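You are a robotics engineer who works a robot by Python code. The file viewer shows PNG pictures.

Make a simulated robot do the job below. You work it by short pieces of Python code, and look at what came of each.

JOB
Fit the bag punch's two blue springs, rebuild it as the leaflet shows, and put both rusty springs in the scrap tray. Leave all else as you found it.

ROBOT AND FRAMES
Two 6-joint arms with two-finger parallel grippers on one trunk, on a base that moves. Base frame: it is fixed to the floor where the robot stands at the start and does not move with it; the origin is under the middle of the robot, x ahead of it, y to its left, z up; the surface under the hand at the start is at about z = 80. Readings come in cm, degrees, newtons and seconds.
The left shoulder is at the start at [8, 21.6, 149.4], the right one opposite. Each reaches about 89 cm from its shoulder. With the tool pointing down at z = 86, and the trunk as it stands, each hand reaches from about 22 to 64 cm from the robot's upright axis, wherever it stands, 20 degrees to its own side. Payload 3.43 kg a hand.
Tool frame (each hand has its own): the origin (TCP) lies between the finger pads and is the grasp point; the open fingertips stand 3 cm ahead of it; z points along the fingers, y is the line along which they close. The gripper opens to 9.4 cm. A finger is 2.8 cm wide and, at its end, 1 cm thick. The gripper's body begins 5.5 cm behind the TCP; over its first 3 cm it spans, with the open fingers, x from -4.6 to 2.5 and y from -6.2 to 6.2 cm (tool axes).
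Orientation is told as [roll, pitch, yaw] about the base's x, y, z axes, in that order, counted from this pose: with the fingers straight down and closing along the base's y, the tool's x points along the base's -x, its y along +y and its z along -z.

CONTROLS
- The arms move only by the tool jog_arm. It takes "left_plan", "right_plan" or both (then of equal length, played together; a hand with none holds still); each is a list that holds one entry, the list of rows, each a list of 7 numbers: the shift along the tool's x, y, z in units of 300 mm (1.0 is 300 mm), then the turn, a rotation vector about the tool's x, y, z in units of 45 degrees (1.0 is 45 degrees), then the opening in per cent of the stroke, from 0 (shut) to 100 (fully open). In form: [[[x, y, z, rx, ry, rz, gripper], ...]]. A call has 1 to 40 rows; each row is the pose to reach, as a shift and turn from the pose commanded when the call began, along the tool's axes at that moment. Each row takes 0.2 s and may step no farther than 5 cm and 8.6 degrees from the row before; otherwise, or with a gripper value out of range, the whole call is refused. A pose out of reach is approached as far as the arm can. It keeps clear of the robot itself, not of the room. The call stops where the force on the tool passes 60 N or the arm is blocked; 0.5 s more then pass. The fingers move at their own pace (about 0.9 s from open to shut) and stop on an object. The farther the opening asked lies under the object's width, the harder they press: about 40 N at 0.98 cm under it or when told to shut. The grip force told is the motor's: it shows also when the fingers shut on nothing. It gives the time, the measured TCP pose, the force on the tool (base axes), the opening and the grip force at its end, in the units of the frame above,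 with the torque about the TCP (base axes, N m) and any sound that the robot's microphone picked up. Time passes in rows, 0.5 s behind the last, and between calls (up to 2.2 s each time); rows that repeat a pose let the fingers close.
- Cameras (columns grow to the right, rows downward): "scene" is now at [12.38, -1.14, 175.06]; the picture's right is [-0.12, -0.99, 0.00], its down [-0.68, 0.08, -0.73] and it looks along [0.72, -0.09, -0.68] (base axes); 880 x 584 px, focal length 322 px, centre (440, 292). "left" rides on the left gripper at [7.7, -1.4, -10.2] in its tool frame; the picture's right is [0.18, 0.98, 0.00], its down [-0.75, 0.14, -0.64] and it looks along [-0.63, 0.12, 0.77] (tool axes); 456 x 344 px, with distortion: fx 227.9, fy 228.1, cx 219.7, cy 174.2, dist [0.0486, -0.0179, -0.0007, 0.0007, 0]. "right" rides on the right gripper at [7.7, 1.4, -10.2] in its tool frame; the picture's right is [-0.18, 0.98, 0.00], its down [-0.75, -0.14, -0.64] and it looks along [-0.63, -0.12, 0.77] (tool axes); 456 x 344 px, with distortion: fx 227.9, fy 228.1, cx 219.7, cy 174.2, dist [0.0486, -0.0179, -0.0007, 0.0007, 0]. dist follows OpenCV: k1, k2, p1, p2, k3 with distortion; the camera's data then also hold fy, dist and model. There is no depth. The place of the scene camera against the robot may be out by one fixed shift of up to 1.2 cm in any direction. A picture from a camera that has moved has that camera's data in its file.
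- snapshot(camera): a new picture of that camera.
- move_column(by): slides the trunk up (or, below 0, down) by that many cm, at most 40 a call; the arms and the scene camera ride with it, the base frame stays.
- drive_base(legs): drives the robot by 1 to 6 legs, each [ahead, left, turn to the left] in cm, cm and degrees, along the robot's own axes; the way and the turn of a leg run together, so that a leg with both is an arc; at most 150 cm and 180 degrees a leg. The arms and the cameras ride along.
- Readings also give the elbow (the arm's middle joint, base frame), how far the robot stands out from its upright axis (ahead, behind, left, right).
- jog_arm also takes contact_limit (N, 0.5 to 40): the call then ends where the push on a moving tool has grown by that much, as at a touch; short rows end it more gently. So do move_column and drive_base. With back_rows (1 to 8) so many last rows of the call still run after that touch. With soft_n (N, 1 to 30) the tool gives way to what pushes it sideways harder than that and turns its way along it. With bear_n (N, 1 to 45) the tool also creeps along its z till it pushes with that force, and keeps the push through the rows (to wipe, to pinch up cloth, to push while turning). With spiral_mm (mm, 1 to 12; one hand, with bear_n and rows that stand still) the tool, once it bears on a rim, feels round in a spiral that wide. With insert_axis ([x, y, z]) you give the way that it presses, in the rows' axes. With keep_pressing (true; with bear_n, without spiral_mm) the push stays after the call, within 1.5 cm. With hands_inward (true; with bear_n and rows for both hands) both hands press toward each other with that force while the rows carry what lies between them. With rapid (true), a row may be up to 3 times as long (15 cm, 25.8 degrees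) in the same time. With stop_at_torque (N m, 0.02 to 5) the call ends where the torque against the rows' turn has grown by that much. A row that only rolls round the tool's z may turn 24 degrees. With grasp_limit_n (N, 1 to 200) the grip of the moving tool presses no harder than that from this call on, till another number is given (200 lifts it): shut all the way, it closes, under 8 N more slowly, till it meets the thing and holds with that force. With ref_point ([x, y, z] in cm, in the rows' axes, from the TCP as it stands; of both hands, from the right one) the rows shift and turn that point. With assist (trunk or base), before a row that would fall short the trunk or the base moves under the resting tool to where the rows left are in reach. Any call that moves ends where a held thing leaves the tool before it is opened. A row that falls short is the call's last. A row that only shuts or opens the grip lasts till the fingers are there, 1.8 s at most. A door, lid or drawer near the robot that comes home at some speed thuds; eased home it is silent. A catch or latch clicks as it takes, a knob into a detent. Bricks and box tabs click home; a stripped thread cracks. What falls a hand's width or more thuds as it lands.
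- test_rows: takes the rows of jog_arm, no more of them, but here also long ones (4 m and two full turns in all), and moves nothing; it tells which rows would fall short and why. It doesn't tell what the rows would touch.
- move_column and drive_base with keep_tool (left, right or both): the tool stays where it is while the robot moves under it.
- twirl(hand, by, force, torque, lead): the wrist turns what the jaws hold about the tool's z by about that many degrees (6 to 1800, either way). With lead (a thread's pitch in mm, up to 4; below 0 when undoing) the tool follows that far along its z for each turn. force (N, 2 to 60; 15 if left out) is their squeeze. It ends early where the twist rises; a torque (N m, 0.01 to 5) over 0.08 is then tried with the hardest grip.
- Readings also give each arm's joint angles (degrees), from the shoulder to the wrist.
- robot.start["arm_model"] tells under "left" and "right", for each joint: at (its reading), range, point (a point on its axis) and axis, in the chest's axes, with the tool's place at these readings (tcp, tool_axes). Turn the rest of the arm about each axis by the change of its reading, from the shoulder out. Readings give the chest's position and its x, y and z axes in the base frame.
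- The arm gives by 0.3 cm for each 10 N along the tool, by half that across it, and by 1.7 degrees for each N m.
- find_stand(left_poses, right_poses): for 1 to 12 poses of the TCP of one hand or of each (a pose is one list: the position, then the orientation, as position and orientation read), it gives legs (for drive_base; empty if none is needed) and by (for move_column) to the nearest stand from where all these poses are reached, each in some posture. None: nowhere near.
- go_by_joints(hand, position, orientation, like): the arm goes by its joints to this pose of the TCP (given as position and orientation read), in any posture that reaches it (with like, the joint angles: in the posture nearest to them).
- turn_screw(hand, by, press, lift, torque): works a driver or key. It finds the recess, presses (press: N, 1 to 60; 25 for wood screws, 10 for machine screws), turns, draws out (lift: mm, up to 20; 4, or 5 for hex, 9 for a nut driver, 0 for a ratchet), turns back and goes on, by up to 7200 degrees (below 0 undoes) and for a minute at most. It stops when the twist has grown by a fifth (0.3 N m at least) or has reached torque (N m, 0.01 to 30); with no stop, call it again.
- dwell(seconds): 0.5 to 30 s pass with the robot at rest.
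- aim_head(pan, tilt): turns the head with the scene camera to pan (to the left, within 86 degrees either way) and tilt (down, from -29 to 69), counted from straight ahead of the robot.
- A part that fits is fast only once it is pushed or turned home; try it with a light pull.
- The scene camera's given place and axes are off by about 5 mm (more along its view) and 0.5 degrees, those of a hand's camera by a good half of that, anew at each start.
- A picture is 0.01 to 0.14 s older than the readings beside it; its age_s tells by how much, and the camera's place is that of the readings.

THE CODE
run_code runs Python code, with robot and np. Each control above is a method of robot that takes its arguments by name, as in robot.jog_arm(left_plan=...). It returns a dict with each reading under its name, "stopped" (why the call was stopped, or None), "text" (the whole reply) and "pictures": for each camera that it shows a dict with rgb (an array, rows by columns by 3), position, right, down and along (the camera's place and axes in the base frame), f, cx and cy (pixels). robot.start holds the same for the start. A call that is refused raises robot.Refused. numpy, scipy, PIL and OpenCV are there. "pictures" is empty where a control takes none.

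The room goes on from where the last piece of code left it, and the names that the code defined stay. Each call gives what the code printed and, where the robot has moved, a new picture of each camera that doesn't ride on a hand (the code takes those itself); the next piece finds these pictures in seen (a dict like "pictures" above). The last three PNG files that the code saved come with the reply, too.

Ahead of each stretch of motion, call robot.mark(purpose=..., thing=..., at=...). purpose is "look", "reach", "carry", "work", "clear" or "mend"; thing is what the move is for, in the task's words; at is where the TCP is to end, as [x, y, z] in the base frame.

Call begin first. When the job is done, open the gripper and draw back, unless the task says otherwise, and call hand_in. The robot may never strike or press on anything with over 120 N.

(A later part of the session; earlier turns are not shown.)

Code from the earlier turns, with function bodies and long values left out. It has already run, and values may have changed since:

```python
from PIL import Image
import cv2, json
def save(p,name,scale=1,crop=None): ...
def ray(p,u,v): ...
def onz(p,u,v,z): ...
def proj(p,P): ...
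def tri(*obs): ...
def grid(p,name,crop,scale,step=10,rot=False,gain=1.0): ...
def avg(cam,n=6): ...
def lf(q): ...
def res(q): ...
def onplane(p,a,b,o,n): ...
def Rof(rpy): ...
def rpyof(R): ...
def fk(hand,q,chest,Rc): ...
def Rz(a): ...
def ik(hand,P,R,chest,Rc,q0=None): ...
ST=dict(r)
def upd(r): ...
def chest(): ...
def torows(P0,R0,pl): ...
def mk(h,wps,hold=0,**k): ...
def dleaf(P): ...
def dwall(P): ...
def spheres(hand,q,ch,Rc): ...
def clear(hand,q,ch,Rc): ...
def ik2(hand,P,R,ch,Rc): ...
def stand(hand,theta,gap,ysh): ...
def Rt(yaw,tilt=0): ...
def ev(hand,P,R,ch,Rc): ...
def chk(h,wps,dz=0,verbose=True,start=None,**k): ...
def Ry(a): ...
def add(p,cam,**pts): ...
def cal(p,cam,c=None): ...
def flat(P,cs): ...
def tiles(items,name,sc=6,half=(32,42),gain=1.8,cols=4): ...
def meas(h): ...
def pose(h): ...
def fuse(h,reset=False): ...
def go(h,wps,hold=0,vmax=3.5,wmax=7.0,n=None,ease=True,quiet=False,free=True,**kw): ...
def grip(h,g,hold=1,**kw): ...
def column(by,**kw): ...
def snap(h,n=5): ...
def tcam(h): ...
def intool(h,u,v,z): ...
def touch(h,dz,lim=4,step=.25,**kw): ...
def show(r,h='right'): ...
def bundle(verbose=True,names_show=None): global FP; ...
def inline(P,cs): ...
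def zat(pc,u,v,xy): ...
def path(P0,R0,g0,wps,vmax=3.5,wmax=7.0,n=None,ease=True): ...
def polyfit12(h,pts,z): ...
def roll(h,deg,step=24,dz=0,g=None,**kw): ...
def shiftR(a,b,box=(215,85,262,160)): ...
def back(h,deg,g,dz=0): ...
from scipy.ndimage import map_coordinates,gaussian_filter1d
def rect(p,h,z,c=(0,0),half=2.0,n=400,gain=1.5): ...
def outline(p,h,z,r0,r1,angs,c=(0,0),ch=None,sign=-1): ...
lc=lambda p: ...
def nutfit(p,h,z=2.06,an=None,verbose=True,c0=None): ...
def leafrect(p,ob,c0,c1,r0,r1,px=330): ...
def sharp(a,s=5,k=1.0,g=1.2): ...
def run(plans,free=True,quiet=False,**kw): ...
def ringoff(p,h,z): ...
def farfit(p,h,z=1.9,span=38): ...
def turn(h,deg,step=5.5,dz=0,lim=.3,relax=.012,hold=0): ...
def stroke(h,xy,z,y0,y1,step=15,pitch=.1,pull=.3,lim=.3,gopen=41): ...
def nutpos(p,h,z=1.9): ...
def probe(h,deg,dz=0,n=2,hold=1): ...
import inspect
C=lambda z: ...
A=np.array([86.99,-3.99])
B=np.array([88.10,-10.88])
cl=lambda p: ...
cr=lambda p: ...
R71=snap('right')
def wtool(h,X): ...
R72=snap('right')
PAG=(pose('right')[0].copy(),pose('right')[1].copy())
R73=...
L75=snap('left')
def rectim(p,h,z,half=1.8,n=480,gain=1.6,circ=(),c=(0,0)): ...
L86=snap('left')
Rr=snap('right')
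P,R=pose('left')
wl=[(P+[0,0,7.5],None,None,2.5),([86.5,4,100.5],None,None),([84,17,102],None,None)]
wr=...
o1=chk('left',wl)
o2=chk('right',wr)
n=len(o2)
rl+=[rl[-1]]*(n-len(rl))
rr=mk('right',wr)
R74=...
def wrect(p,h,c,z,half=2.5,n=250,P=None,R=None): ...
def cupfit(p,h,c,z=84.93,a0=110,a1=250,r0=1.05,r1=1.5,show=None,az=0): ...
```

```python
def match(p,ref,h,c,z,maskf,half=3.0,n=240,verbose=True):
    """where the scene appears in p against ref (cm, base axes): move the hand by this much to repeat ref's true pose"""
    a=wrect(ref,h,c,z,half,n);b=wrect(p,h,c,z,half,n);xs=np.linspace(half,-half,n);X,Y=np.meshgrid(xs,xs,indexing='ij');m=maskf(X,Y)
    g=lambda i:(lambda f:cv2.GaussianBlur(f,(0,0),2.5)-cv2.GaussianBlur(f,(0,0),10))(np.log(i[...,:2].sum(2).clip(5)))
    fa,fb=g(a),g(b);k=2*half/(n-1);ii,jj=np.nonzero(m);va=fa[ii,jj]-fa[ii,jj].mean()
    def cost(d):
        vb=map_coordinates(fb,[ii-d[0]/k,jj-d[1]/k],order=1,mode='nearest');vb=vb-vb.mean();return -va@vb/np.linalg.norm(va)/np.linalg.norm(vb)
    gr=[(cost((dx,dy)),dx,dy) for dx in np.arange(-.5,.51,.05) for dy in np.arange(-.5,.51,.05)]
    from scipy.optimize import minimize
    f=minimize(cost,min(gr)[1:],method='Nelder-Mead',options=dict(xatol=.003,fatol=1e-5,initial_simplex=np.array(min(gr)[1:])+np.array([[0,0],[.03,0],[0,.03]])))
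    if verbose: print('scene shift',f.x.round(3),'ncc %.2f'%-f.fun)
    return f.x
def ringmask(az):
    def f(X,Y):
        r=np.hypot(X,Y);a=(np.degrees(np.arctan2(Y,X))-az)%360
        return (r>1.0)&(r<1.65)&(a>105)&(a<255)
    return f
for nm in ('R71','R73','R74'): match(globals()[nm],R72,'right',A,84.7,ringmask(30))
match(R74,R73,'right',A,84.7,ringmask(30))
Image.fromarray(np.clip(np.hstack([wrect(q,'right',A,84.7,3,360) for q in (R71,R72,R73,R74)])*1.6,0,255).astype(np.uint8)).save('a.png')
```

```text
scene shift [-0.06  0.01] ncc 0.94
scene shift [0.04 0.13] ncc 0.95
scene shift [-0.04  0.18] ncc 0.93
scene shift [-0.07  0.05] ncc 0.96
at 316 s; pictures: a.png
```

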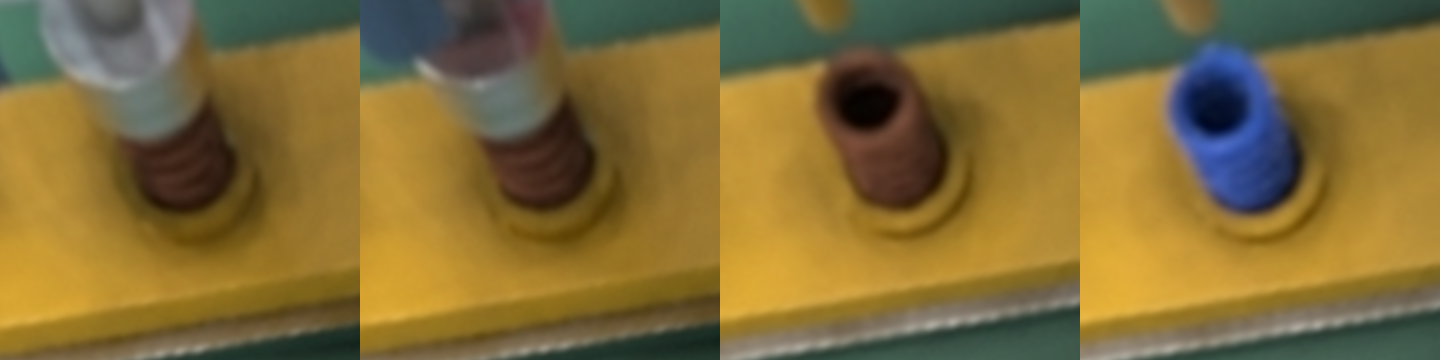

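```python
r=go('right',[([86.65,-4.19,96.5],None,None),([86.65,-4.19,93.45],None,None)],n=9,ease=False,contact_limit=3)
R75=snap('right');d=match(R75,R72,'right',A,84.7,ringmask(30));print('target',R72['tcp'][:2]+d,'now',R75['tcp'])
tiles([(R72,(222,95)),(R75,(222,95))],'a.png',sc=8,half=(40,45),gain=1.6)
```

```text
r t 318.2 ok | pos [86.46, -4.38, 93.54] ori [0.2, -15.0, 30.0] F [0.1, -0.1, -0.5] T [0.0, 0.05, 0.01] w 0.68 ff 40.2 elbow 38.6 J7 0.2
    dev [-0.19 -0.19  0.09] 0.2 cmd [86.59 -4.25 93.48]
scene shift [-0.05  0.07] ncc 0.94
target [86.67 -4.25] now [86.59 -4.25 93.48]
at 318 s; pictures: scene, a.png
```

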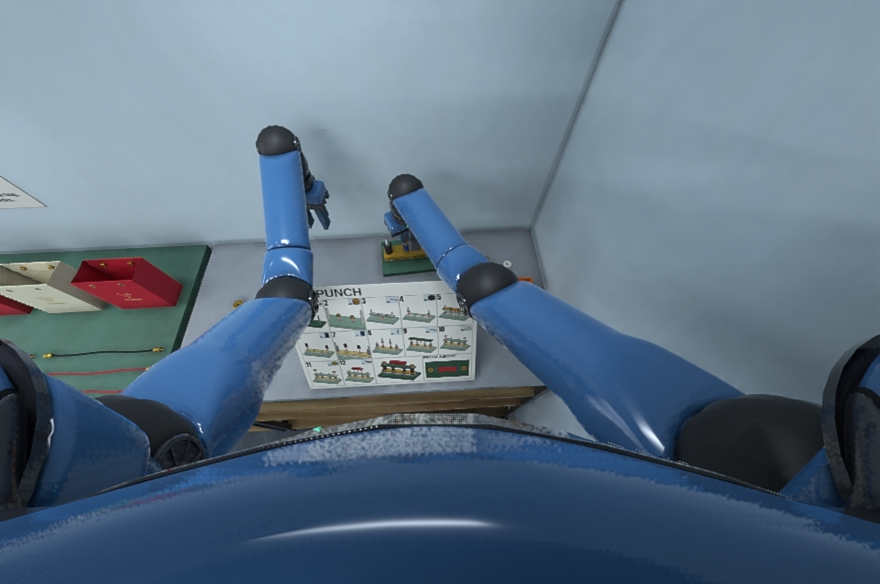

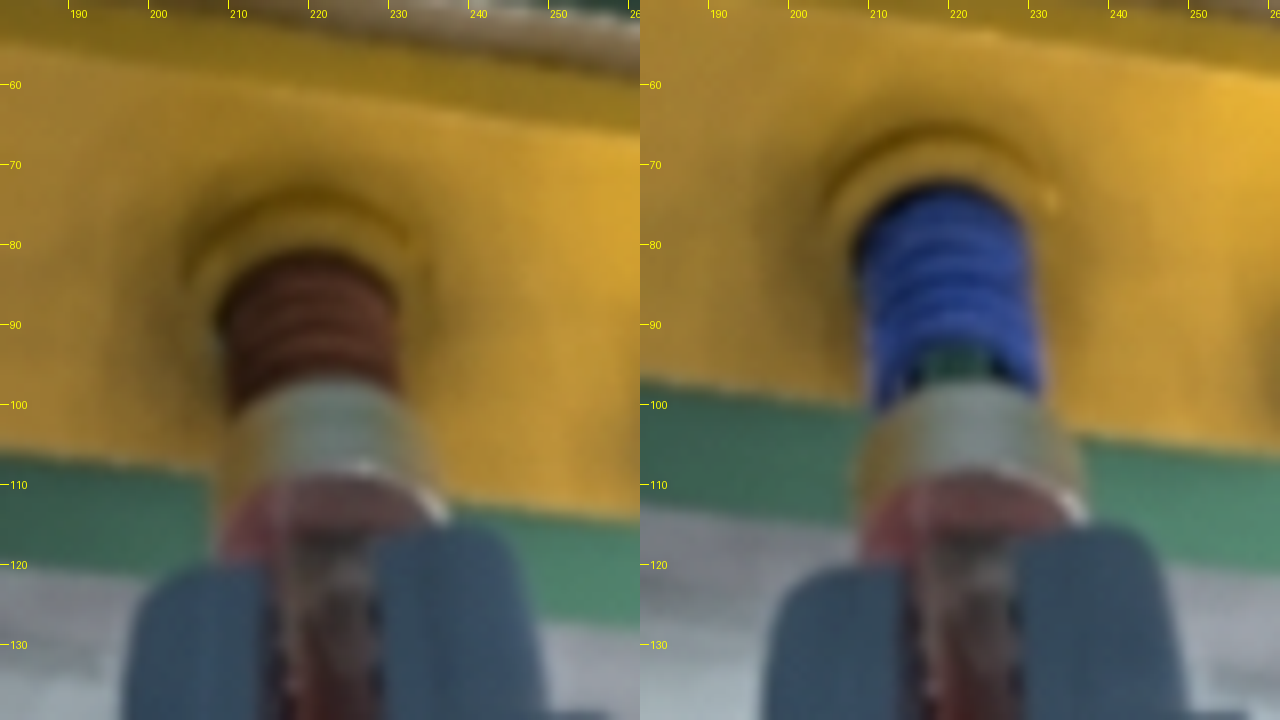

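```python
r=go('right',[([86.66,-4.25,93.25],None,None),([86.66,-4.25,91.8],None,None)],n=7,ease=False,contact_limit=3)
R76=snap('right');d=match(R76,R72,'right',A,84.7,ringmask(30))
tiles([(R72,(222,95)),(R76,(222,95))],'a.png',sc=8,half=(40,45),gain=1.6)
```

```text
r t 320.1 STOP | pos [86.75, -4.12, 92.37] ori [0.2, -14.9, 30.0] F [0.2, 0.8, -0.9] T [-0.01, 0.02, 0.02] w 0.68 ff 40.1 elbow 33.3 J7 0.1
   >> ["stopped in row 7 (right hand): the force on the tool changed by as much as was asked; the commanded pose now lies on the row's line, as far along as the tool got"]
    dev [ 0.09  0.13 -0.  ] 0.2 cmd [86.68 -4.22 92.37]
scene shift [-0.06  0.11] ncc 0.98
at 320 s; pictures: scene, a.png
```

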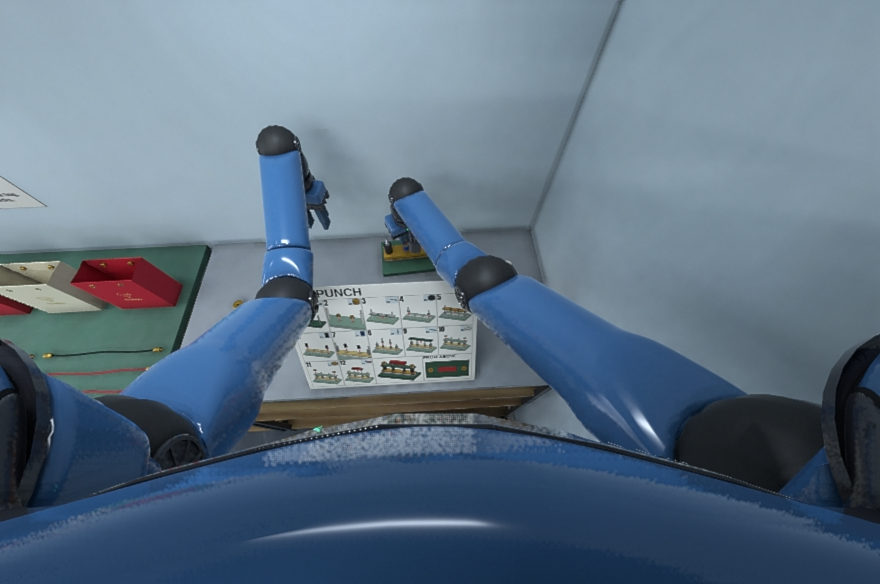

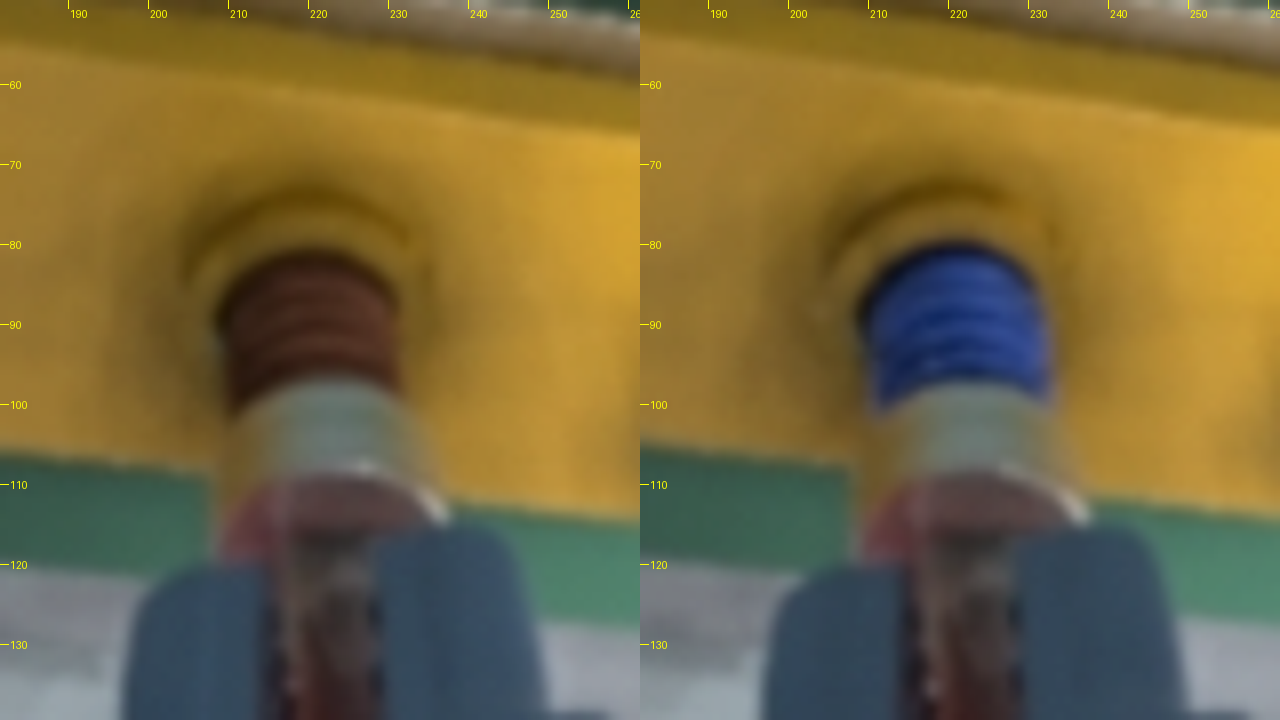

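```python
robot.mark(purpose='clear',thing='left punch',at=[86.68,-4.22,96.5])
r=grip('right',30,hold=1)
R77=snap('right')
P,R=pose('right');T=np.array([87.91,-11.04,92.3])
wr=[(P+[0,0,4.4],None,None,2.2),([T[0],T[1],96.7],Rt(24,9),None,2.5),(T,Rt(24,9),None,2.0)]
o=chk('right',wr);print(o[:,1].round(1))
tiles([(R71,(222,125)),(R77,(222,125))],'a.png',sc=7,half=(40,60),gain=1.6)
pl=path(P,R,30,wr);print(np.array([p for p,_,_ in pl]))
```

```text
r t 321.0 ok | pos [86.76, -4.12, 92.33] ori [0.2, -14.9, 30.0] F [0.3, 0.4, 0.2] T [-0.02, 0.01, 0.01] w 2.76 ff 0.0 elbow 32.7 J7 0.1
    dev [ 0.08  0.1  -0.04] 0.1 cmd [86.68 -4.22 92.37]
right rows 9 maxerr 0.00 leaf 4.0@0 wall 4.5 elbow 34..47 J6min -82 J7 0..0 end leaf 4.3
[4.  4.4 4.8 4.7 4.5 4.7 4.3 4.2 4.3]
[[ 86.68  -4.22  93.5 ]
 [ 86.68  -4.22  95.54]
 [ 86.83  -5.01  96.77]
 [ 87.24  -7.3   96.76]
 [ 87.65  -9.59  96.74]
 [ 87.91 -11.04  96.11]
 [ 87.91 -11.04  94.25]
 [ 87.91 -11.04  92.95]
 [ 87.91 -11.04  92.3 ]]
at 321 s; pictures: scene, a.png
```

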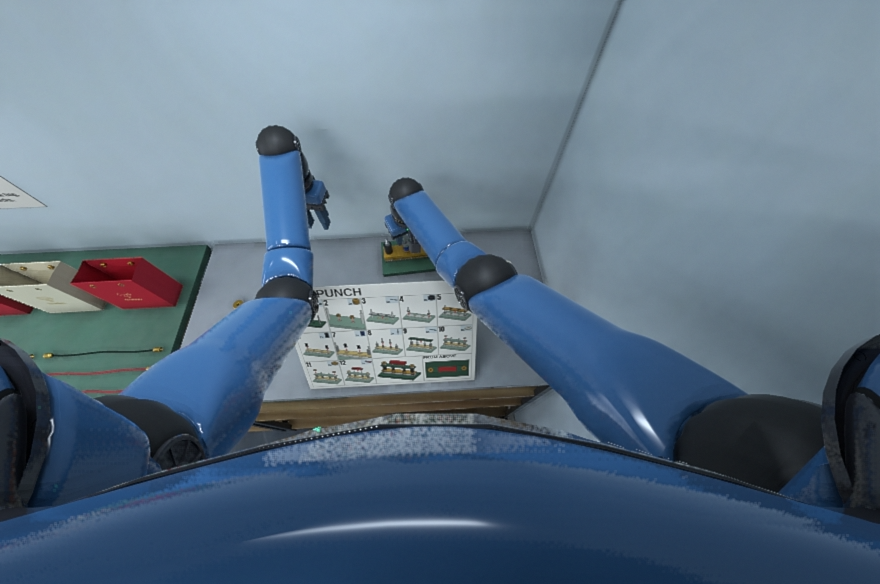

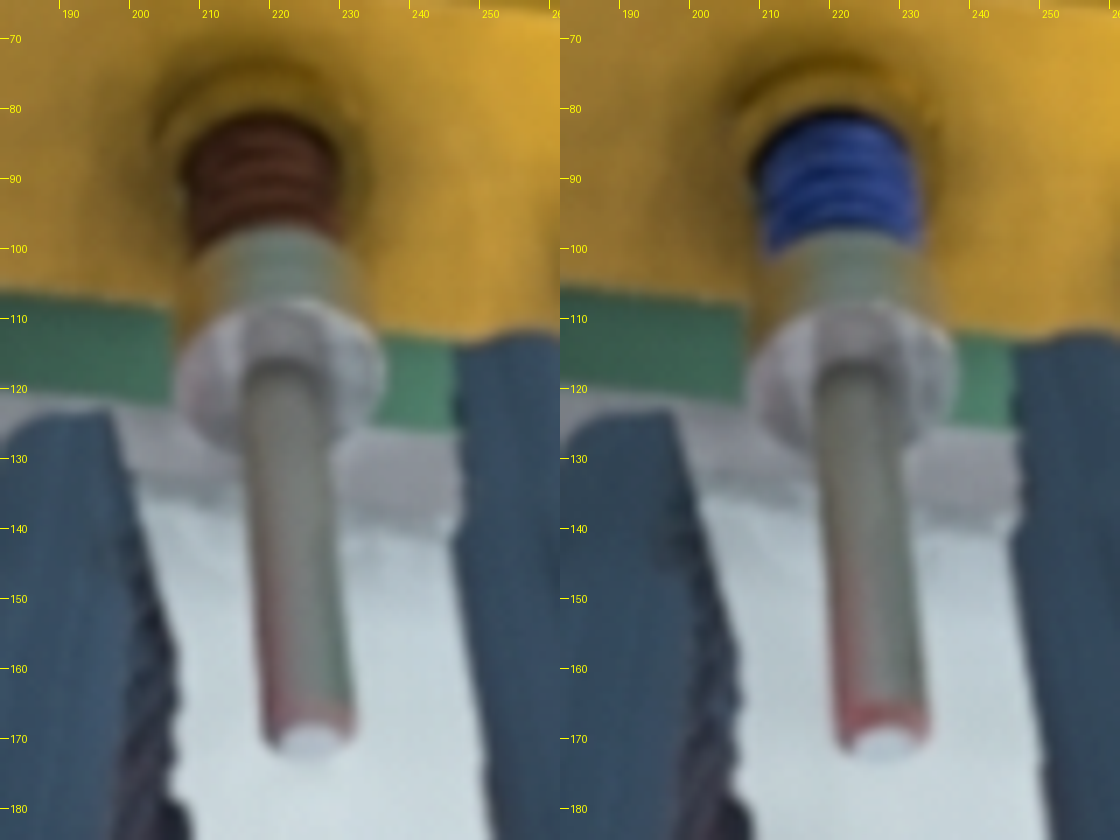

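```python
wr=[(P+[0,0,4.8],None,None,2.2),([T[0],T[1],97.1],Rt(24,9),None,2.5),(T,Rt(24,9),None,2.0)]
robot.mark(purpose='reach',thing='right punch',at=list(map(float,T)))
r=go('right',wr)
R78=snap('right');grid(R78,'a.png',(170,70,280,200),7,10,gain=1.9)
for z in (92.2,87.97): print(wtool('right',np.r_[B,z]),proj(tcam('right'),wtool('right',np.r_[B,z])))
```

```text
r t 323.4 ok | pos [88.01, -11.15, 92.4] ori [0.1, -8.9, 23.8] F [-0.4, -0.3, 0.2] T [0.0, 0.0, -0.01] w 2.76 ff 0.0 elbow 34.7 J7 0.3
    dev [ 0.1  -0.11  0.1 ] 0.2 cmd [ 87.93 -11.06  92.32]
[-0.21  0.1   0.15] [[228.43 167.78]]
[0.45 0.1  4.33] [[224.93 121.18]]
at 323 s; pictures: scene, a.png
```

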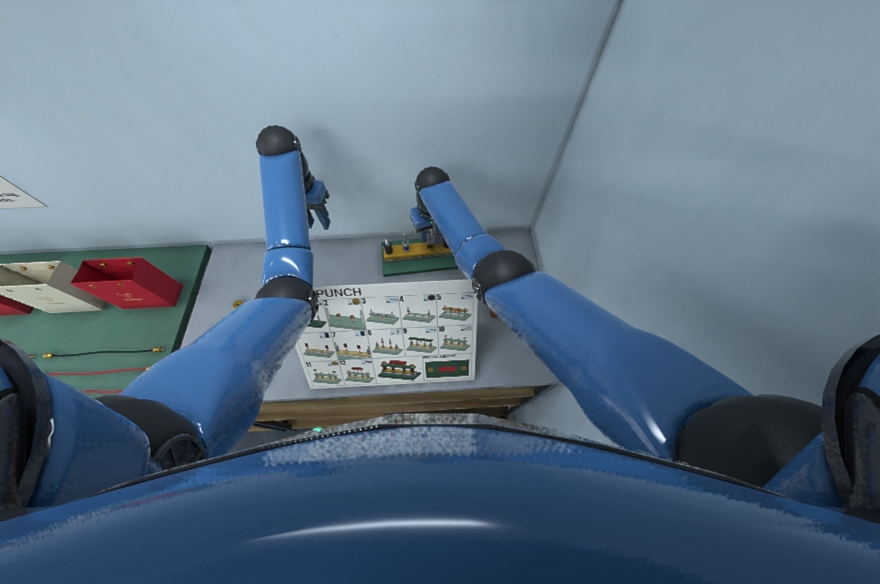

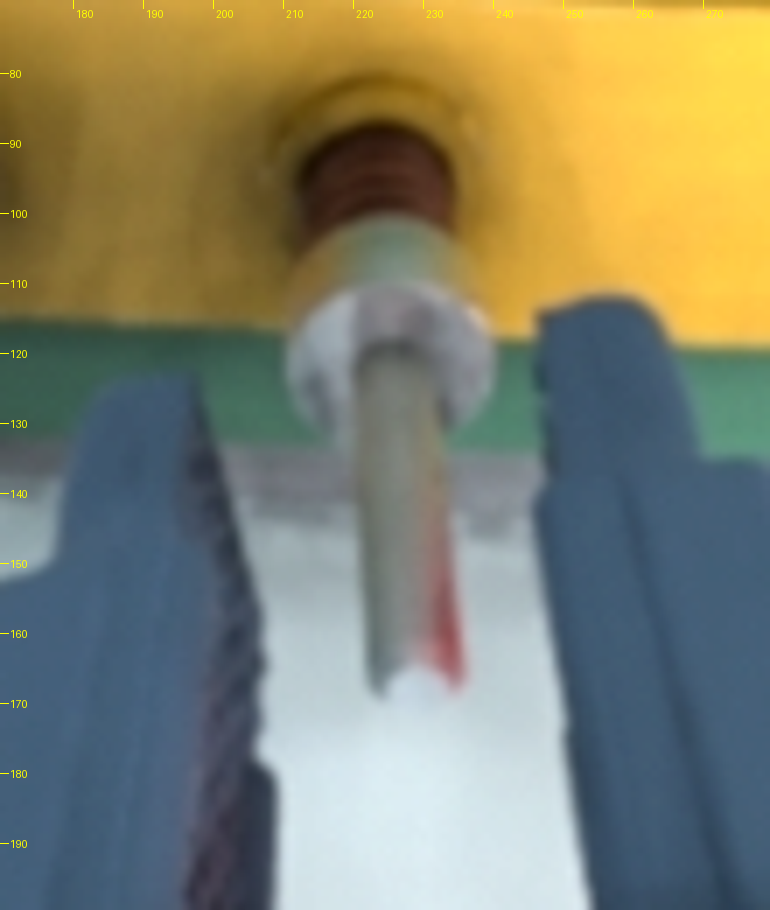

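```python
c1=intool('right',229,168,.15);c2=intool('right',225.3,122.5,4.33);print(c1,c2)
dy=(c1[1]+c2[1])/2+.02;print(dy)
r=run({'right':[[0,float(dy/30),0,0,0,0,0.]]*3},free=False)
R79=snap('right');PBG=(pose('right')[0].copy(),pose('right')[1].copy())
if .5<r['right_grip_width']<1.0:
    robot.mark(purpose='carry',thing='right punch: draw it out and hold it aside',at=[*map(float,PBG[0][:2]),97.8])
    r=go('right',[(PBG[0]+[0,0,5.5],None,None)],n=8,ease=False,contact_limit=8)
    R80=snap('right')
    tiles([(R79,(222,110)),(R80,(222,110))],'a.png',sc=5.5,half=(55,85),gain=1.9)
wr=[([86,-14,101.5],None,None,2.5),([82,-22,102],None,None),([73,-34,101],Rt(18,9),None),([55,-36,97],Rt(10,9),None)]
o=chk('right',wr);print(o[:,1].round(1),o[:,4].round())
RB=Rt(-15,6.5)
wl=[([86,6,101.5],Rt(-9,2),None),([87.5,-7,99],Rt(-14,5),None),([B[0]-.25,B[1]+.05,96.5],RB,None),([B[0]-.25,B[1]+.05,92],RB,None,2.0)]
o=chk('left',wl+[([B[0]-.25,B[1]+.05,88.8],RB,None,2.0)]);print(o[:,1].round(1),o[:,3].round())
```

```text
[-0.23  0.13  0.15] [0.36 0.1  4.33]
0.13501137396555415
r t 324.5 ok | pos [87.97, -10.98, 92.4] ori [0.0, -8.9, 23.8] F [-0.1, -0.5, 1.5] T [-0.01, 0.02, 0.02] w 0.68 ff 40.3 elbow 34.1 J7 0.5
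    dev [ 0.09 -0.04  0.08] 0.2 cmd [ 87.88 -10.94  92.32]
r t 327.2 ok | pos [87.74, -10.85, 97.66] ori [0.1, -8.9, 23.8] F [0.0, -0.4, -0.3] T [-0.01, 0.0, 0.01] w 0.68 ff 39.8 elbow 48.6 J7 0.6
    dev [-0.14  0.09 -0.16] 0.2 cmd [ 87.85 -10.92  97.79]
right rows 16 maxerr 0.04 leaf 4.1@3 wall 5.0 elbow 53..135 J6min -114 J7 -13..0 end leaf 6.8
[5.  4.8 4.1 4.1 4.7 5.9 7.2 8.1 7.7 7.  6.7 6.2 6.1 6.3 6.6 6.8] [ -89.  -95. -100. -103. -106. -109. -111. -112. -114. -115. -115. -115.
 -114. -112. -110. -109.]
left rows 15 maxerr 0.00 leaf 2.8@7 wall 3.9 elbow 29..75 J6min -108 J7 -24..0 end leaf 3.3
[4.  3.6 3.3 3.  2.9 2.9 2.8 2.8 3.5 4.  3.5 3.1 3.  3.1 3.3] [72. 74. 75. 76. 74. 72. 70. 66. 59. 52. 48. 44. 38. 32. 29.]
at 327 s; pictures: scene, a.png
```

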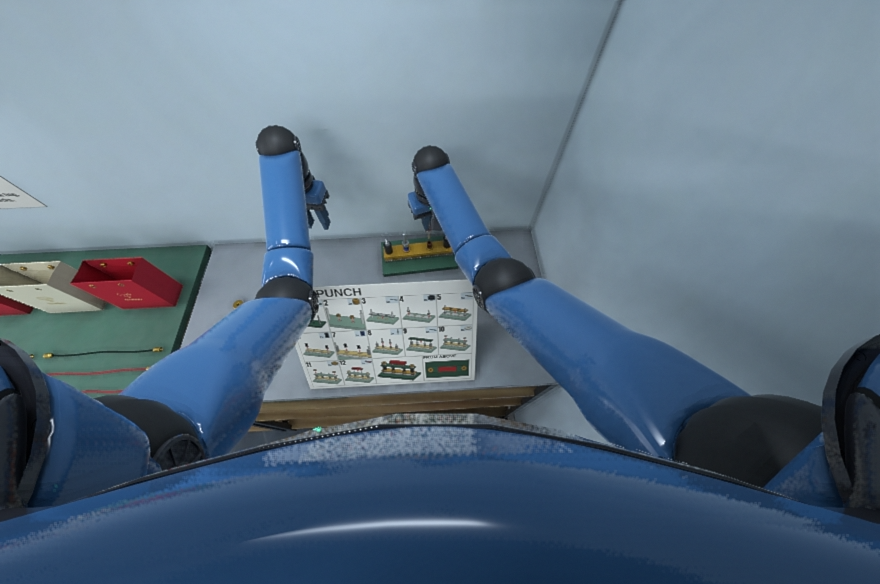

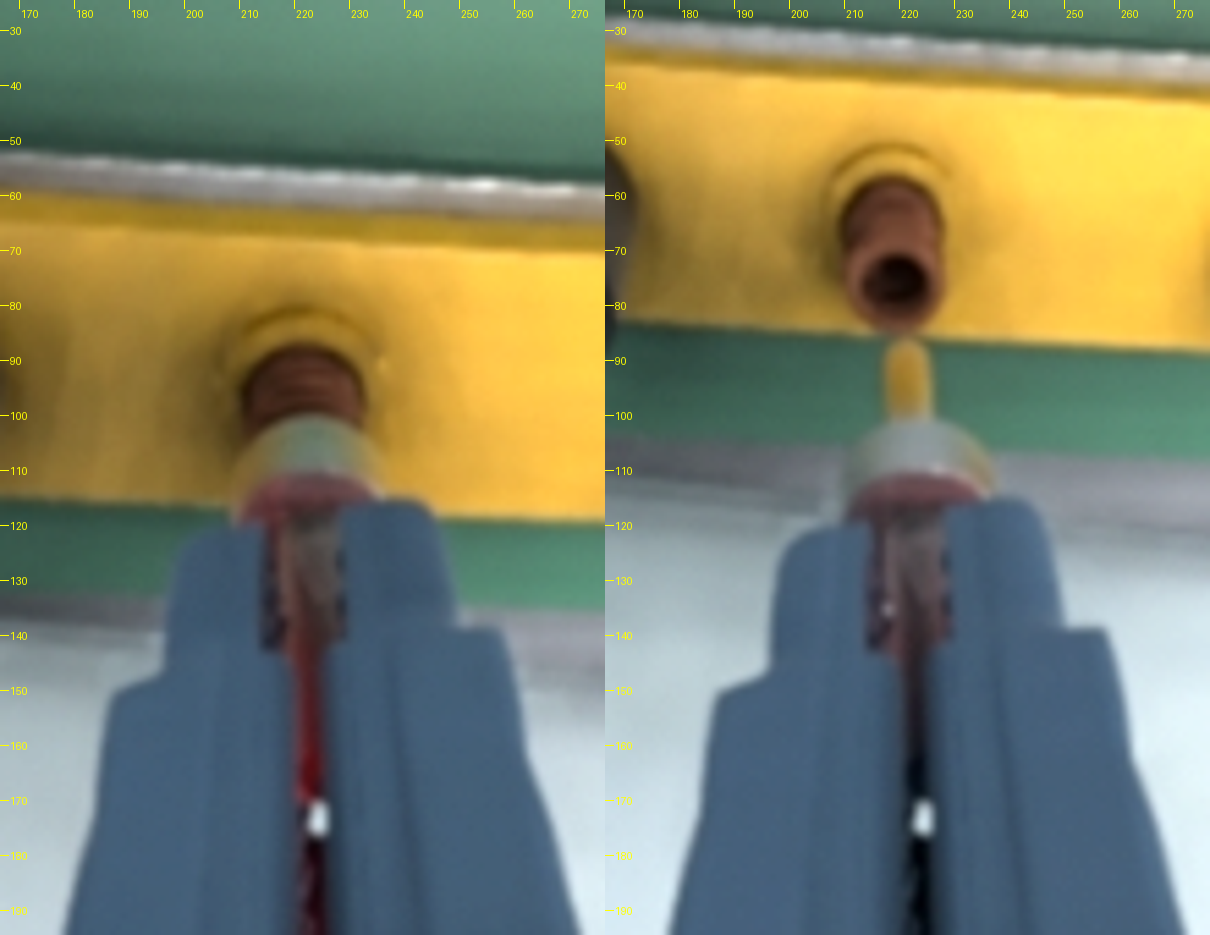

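```python
wr=[([86,-14,101.5],None,None,2.5),([82,-22,101],None,None),([73,-34,98.5],Rt(18,9),None),([55,-36,95],Rt(10,9),None)]
o=chk('right',wr);print(o[:,1].round(1),o[:,4].round())
RB=Rt(-15,6)
wl=[([86.5,6,101.5],Rt(-9,1),None),([87.7,-7,99.5],Rt(-14,4),None),([B[0]-.25,B[1]+.05,96.5],RB,None),([B[0]-.25,B[1]+.05,92],RB,None,2.0)]
o2=chk('left',wl+[([B[0]-.25,B[1]+.05,88.8],RB,None,2.0)]);print(o2[:,1].round(1),o2[:,3].round())
n=18
rl=mk('left',wl,n=n-4);rl=[[0,0,0,0,0,0,rl[0][6]]]*4+rl
rr=mk('right',wr,n=n)
if min(o[:,1].min(),o2[:,1].min())>2.3 and max(o[:,0].max(),o2[:,0].max())<.05:
    robot.mark(purpose='reach',thing='right rusty spring (left hand); right hand holds the punch aside',at=[*map(float,B),88.8])
    r=run({'left':rl,'right':rr})
    L87=snap('left');Image.fromarray(L87['rgb']).resize((1368,1032),Image.BICUBIC).save('a.png')
    grid(L87,'b.png',(180,80,260,160),10,10,gain=1.5)
    for z in (86.9,84.45): print(proj(cl(L87),np.r_[B,z]),proj(tcam('left'),wtool('left',np.r_[B,z])))
```

```text
right rows 16 maxerr 0.00 leaf 3.9@3 wall 5.0 elbow 53..134 J6min -106 J7 -7..7 end leaf 6.3
[5.  4.8 4.1 3.9 4.5 5.5 5.8 6.7 7.3 6.5 6.3 6.3 6.5 6.4 6.3 6.3] [ -89.  -95.  -99. -102. -105. -106. -106. -106. -105. -104. -103. -103.
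 -101.  -99.  -97.  -96.]
left rows 17 maxerr 0.00 leaf 0.4@16 wall 3.5 elbow 42..77 J6min -108 J7 -39..-15 end leaf 0.4
[4.1 3.8 3.4 3.1 2.8 2.6 2.5 2.4 2.3 2.2 2.3 2.3 1.6 1.1 0.6 0.4 0.4] [72. 73. 75. 76. 77. 77. 77. 75. 73. 70. 66. 60. 57. 53. 48. 45. 43.]
at 327 s; pictures: none, as the robot has not moved
```

```python
print(A,B,pose('left'),meas('left'),chest(),ST['left_joint angles'])
print([ (np.round(w[0],2),None if w[1] is None else np.round(rpyof(w[1]),1)) for w in wl])
print(ev('left',[B[0]-.25,B[1]+.05,88.8],RB,*chest()))
```

```text
[86.99 -3.99] [ 88.1  -10.88] (array([ 83.99,  17.03, 102.04]), array([[-1.  ,  0.09,  0.  ],
       [ 0.09,  1.  , -0.  ],
       [-0.  , -0.  , -1.  ]])) (array([ 83.92,  17.1 , 102.12]), array([[-0.8 ,  0.57,  0.19],
       [ 0.56,  0.82, -0.1 ],
       [-0.22,  0.02, -0.98]])) (array([ 21.07, -15.99, 141.48]), array([[ 1.  , -0.03,  0.  ],
       [ 0.03,  1.  ,  0.  ],
       [-0.  , -0.  ,  1.  ]])) [9.6, 38.5, 0.0, 71.2, 0.1, -109.6, -16.5]
[(array([ 86.5,   6. , 101.5]), array([ -6.9, -24.6,  -7.2])), (array([87.7, -7. , 99.5]), array([ -7. , -27.6, -12.1])), (array([ 87.85, -10.83,  96.5 ]), array([ -6.8, -23.6,   1.8])), (array([ 87.85, -10.83,  92.  ]), array([ -6.8, -23.6,   1.8]))]
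 0.4/ 42
at 327 s; pictures: none, as the robot has not moved
```

```python
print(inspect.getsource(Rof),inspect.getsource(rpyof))
RB=np.diag([-1.,1,-1])
import types,builtins
used=set()
for k,f in list(globals().items()):
    if isinstance(f,types.FunctionType) and f.__globals__ is globals():
        st=[f.__code__]
        while st:
            c=st.pop();used|={n_ for n_ in c.co_names if n_ in globals() and not isinstance(globals()[n_],(types.FunctionType,types.ModuleType))};st+=[x for x in c.co_consts if isinstance(x,types.CodeType)]
print(sorted(used))
print(meas('left'),rpyof(Rt(-15,6)),rpyof(pose('right')[1]),rpyof(PBG[1]))
RSB=Rt(-15,6)
wr=[([86,-14,101.5],None,None,2.5),([82,-22,101],None,None),([73,-34,98.5],Rt(18,9),None),([55,-36,95],Rt(10,9),None)]
o=chk('right',wr);print(o[:,1].round(1),o[:,4].round())
wl=[([86.5,6,101.5],Rt(-9,1),None),([87.7,-7,99.5],Rt(-14,4),None),([B[0]-.25,B[1]+.05,96.5],RSB,None),([B[0]-.25,B[1]+.05,92],RSB,None,2.0)]
o2=chk('left',wl+[([B[0]-.25,B[1]+.05,88.8],RSB,None,2.0)]);print(o2[:,1].round(1),o2[:,3].round())
```

```text
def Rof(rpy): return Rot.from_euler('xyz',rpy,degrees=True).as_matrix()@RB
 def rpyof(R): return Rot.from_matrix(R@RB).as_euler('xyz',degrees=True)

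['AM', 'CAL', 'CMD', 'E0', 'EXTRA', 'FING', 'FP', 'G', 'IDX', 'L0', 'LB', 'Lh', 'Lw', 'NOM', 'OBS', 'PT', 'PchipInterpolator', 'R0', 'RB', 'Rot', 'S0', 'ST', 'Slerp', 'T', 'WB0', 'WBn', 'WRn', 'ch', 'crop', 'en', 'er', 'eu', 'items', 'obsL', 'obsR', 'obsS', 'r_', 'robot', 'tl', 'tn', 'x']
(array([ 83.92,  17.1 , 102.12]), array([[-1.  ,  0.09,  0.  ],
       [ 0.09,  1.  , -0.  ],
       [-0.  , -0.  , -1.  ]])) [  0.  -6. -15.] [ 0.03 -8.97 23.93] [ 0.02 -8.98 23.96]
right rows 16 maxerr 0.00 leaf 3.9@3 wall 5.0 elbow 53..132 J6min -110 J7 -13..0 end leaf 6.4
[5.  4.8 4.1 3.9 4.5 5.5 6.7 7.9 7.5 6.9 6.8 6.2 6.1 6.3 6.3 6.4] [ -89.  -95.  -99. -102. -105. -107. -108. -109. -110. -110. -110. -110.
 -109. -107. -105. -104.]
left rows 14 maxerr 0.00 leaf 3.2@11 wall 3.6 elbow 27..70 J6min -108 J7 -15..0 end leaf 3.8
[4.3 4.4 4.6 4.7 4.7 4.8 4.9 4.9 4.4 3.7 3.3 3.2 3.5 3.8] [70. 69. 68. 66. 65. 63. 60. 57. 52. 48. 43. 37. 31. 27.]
at 327 s; pictures: none, as the robot has not moved
```

```python
n=17
rl=mk('left',wl,n=n-4);rl=[[0,0,0,0,0,0,rl[0][6]]]*4+rl
rr=mk('right',wr,n=n)
robot.mark(purpose='reach',thing='right rusty spring (left hand); right hand holds the punch aside',at=[*map(float,B),88.8])
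r=run({'left':rl,'right':rr})
L87=snap('left');Image.fromarray(L87['rgb']).resize((1368,1032),Image.BICUBIC).save('a.png')
grid(L87,'b.png',(180,80,260,160),10,10,gain=1.5)
for z in (86.9,84.45): print(proj(cl(L87),np.r_[B,z]),proj(tcam('left'),wtool('left',np.r_[B,z])))
```

```text
l t 331.1 ok | pos [87.6, -10.75, 91.91] ori [0.0, -5.9, -14.9] F [0.8, -0.6, 0.4] T [-0.01, 0.0, 0.0] w 3.23 ff 0.1 elbow 40.9 J7 0.8
    dev [-0.25  0.08 -0.09] 0.1 cmd [ 87.72 -10.79  91.96]
r t 331.1 ok | pos [54.93, -35.99, 94.95] ori [-0.1, -9.1, 10.2] F [0.1, 0.4, -0.3] T [0.02, 0.01, 0.0] w 0.69 ff 40.1 elbow 132.7 J7 -7.7
    dev [-0.07  0.01 -0.05] 0.2 cmd [ 54.96 -36.    94.97]
[[219.03 127.76]] [[219.54 126.44]]
[[219.66 109.97]] [[220.16 108.65]]
at 331 s; pictures: scene, a.png, b.png
```

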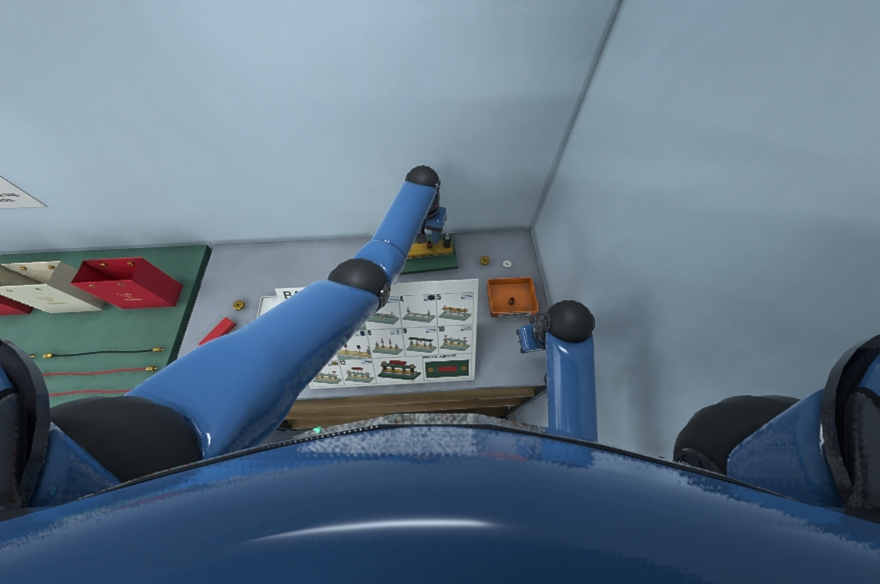

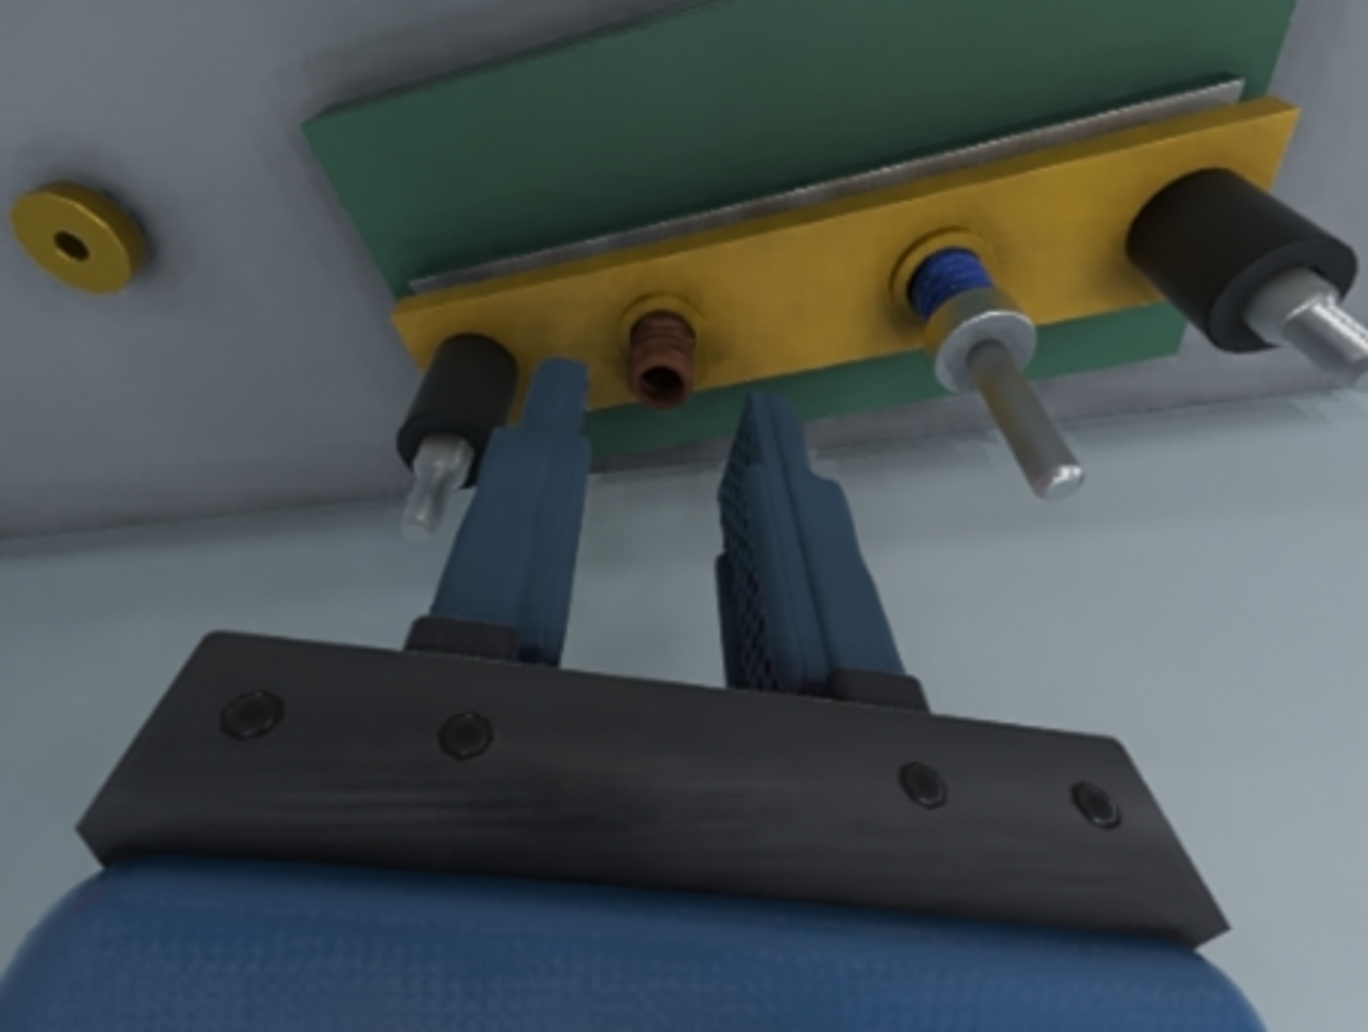

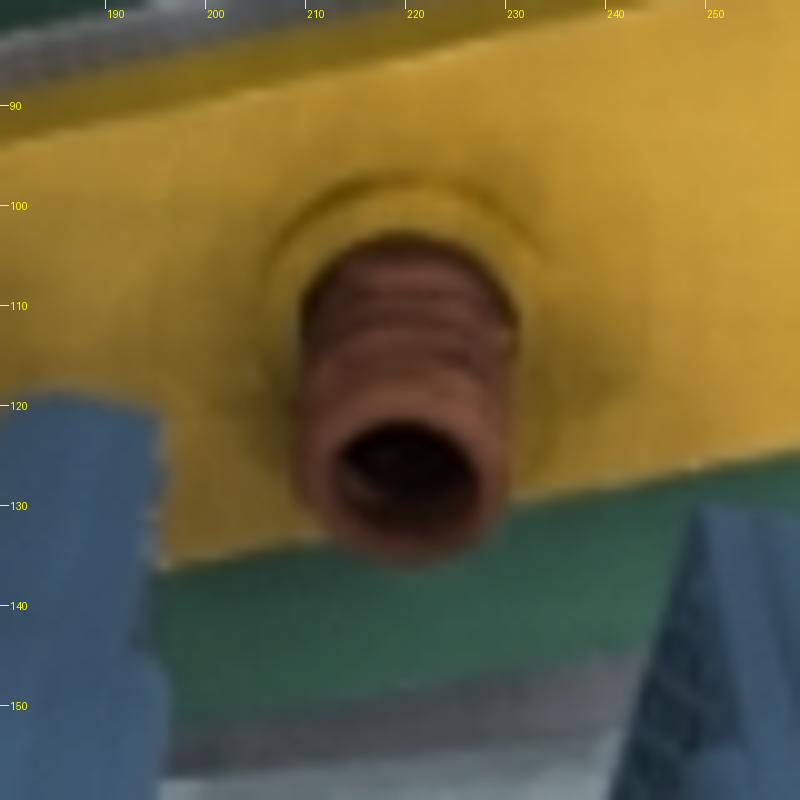

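```python
r=go('left',[([87.86,-10.76,88.85],RSB,None,2.0)])
L88=snap('left')
tiles([(L75,(218,145)),(L88,(218,145))],'a.png',sc=8,half=(45,45),gain=1.7)
print(intool('left',218.3,151,1.95))
```

```text
l t 332.1 ok | pos [87.9, -10.91, 88.93] ori [0.0, -5.8, -14.9] F [-0.7, -0.1, -0.2] T [0.03, 0.01, 0.01] w 3.23 ff 0.1 elbow 27.0 J7 0.8
    dev [ 0.04 -0.15  0.08] 0.2 cmd [ 87.87 -10.81  88.88]
[ 0.13 -0.06  1.95]
at 332 s; pictures: scene, a.png
```

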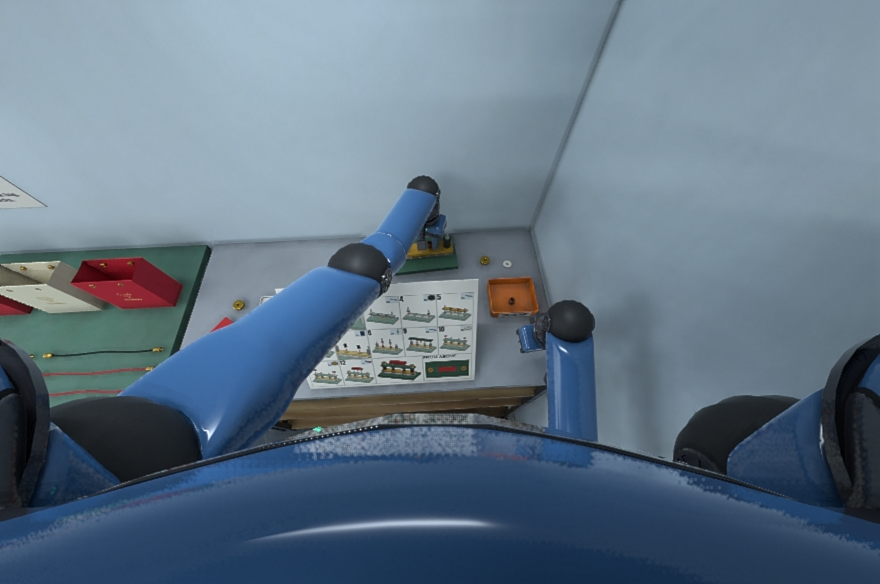

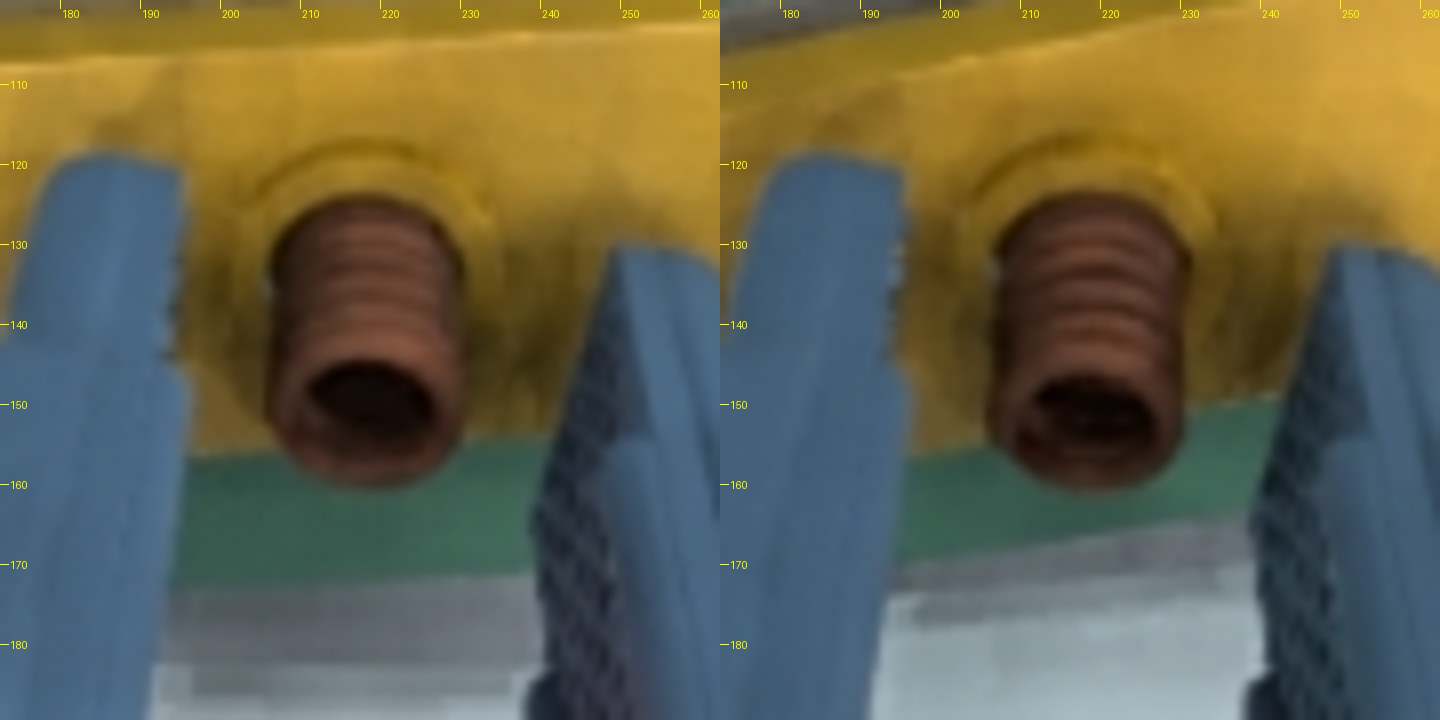

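```python
r=grip('left',0,hold=1)
L89=snap('left');SBG=(pose('left')[0].copy(),pose('left')[1].copy());P,R=pose('left')
wl2=[(P+[0,0,1.5],None,None,1.2),(P+[0,0,7],None,None,2.5),([85.5,-16,98],Rt(-18,5),None),([81.5,-25,97.5],Rt(-22,5),None),([76.5,-33.3,95],Rt(-25,6),None),([74.2,-36,91.5],Rt(-25,6),None),([74.2,-36,88.4],Rt(-25,6),None,2.0)]
o=chk('left',wl2);print(o[:,1].round(1),o[:,3].round())
t=robot.test_rows(left_plan=[mk('left',wl2)]);print(t['text'][:200])
if o[:,1].min()>2.4 and o[:,0].max()<.05 and 1.2<r['left_grip_width']<1.8 and t['text'].startswith('every'):
    robot.mark(purpose='carry',thing='right rusty spring: to the scrap tray',at=[74.2,-36,88.4])
    r=go('left',wl2)
    L90=snap('left');Image.fromarray(L90['rgb']).resize((912,688),Image.BICUBIC).save('a.png')
```

```text
l t 333.0 ok | pos [87.86, -10.92, 88.97] ori [0.2, -6.2, -15.2] F [0.3, 0.5, -0.2] T [0.02, 0.01, 0.01] w 1.42 ff 39.6 elbow 28.9 J7 0.5
    dev [-0.01 -0.11  0.09] 0.4 cmd [ 87.87 -10.81  88.88]
left rows 16 maxerr 0.00 leaf 3.1@14 wall 3.5 elbow 16..55 J6min -93 J7 0..18 end leaf 3.5
[3.5 3.3 3.5 4.  4.3 4.3 4.2 4.4 4.5 4.6 4.4 4.  3.7 3.2 3.1 3.5] [31. 37. 44. 50. 54. 55. 55. 54. 53. 52. 49. 46. 41. 32. 24. 17.]
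every row is in reach
l t 337.3 ok | pos [74.22, -35.8, 88.37] ori [0.0, -6.3, -25.0] F [-0.2, 0.0, -0.8] T [0.02, 0.01, -0.01] w 1.42 ff 39.8 elbow 23.0 J7 18.5
    dev [ 0.02  0.2  -0.03] 0.3 cmd [ 74.21 -35.9   88.39]
at 337 s; pictures: scene, a.png
```

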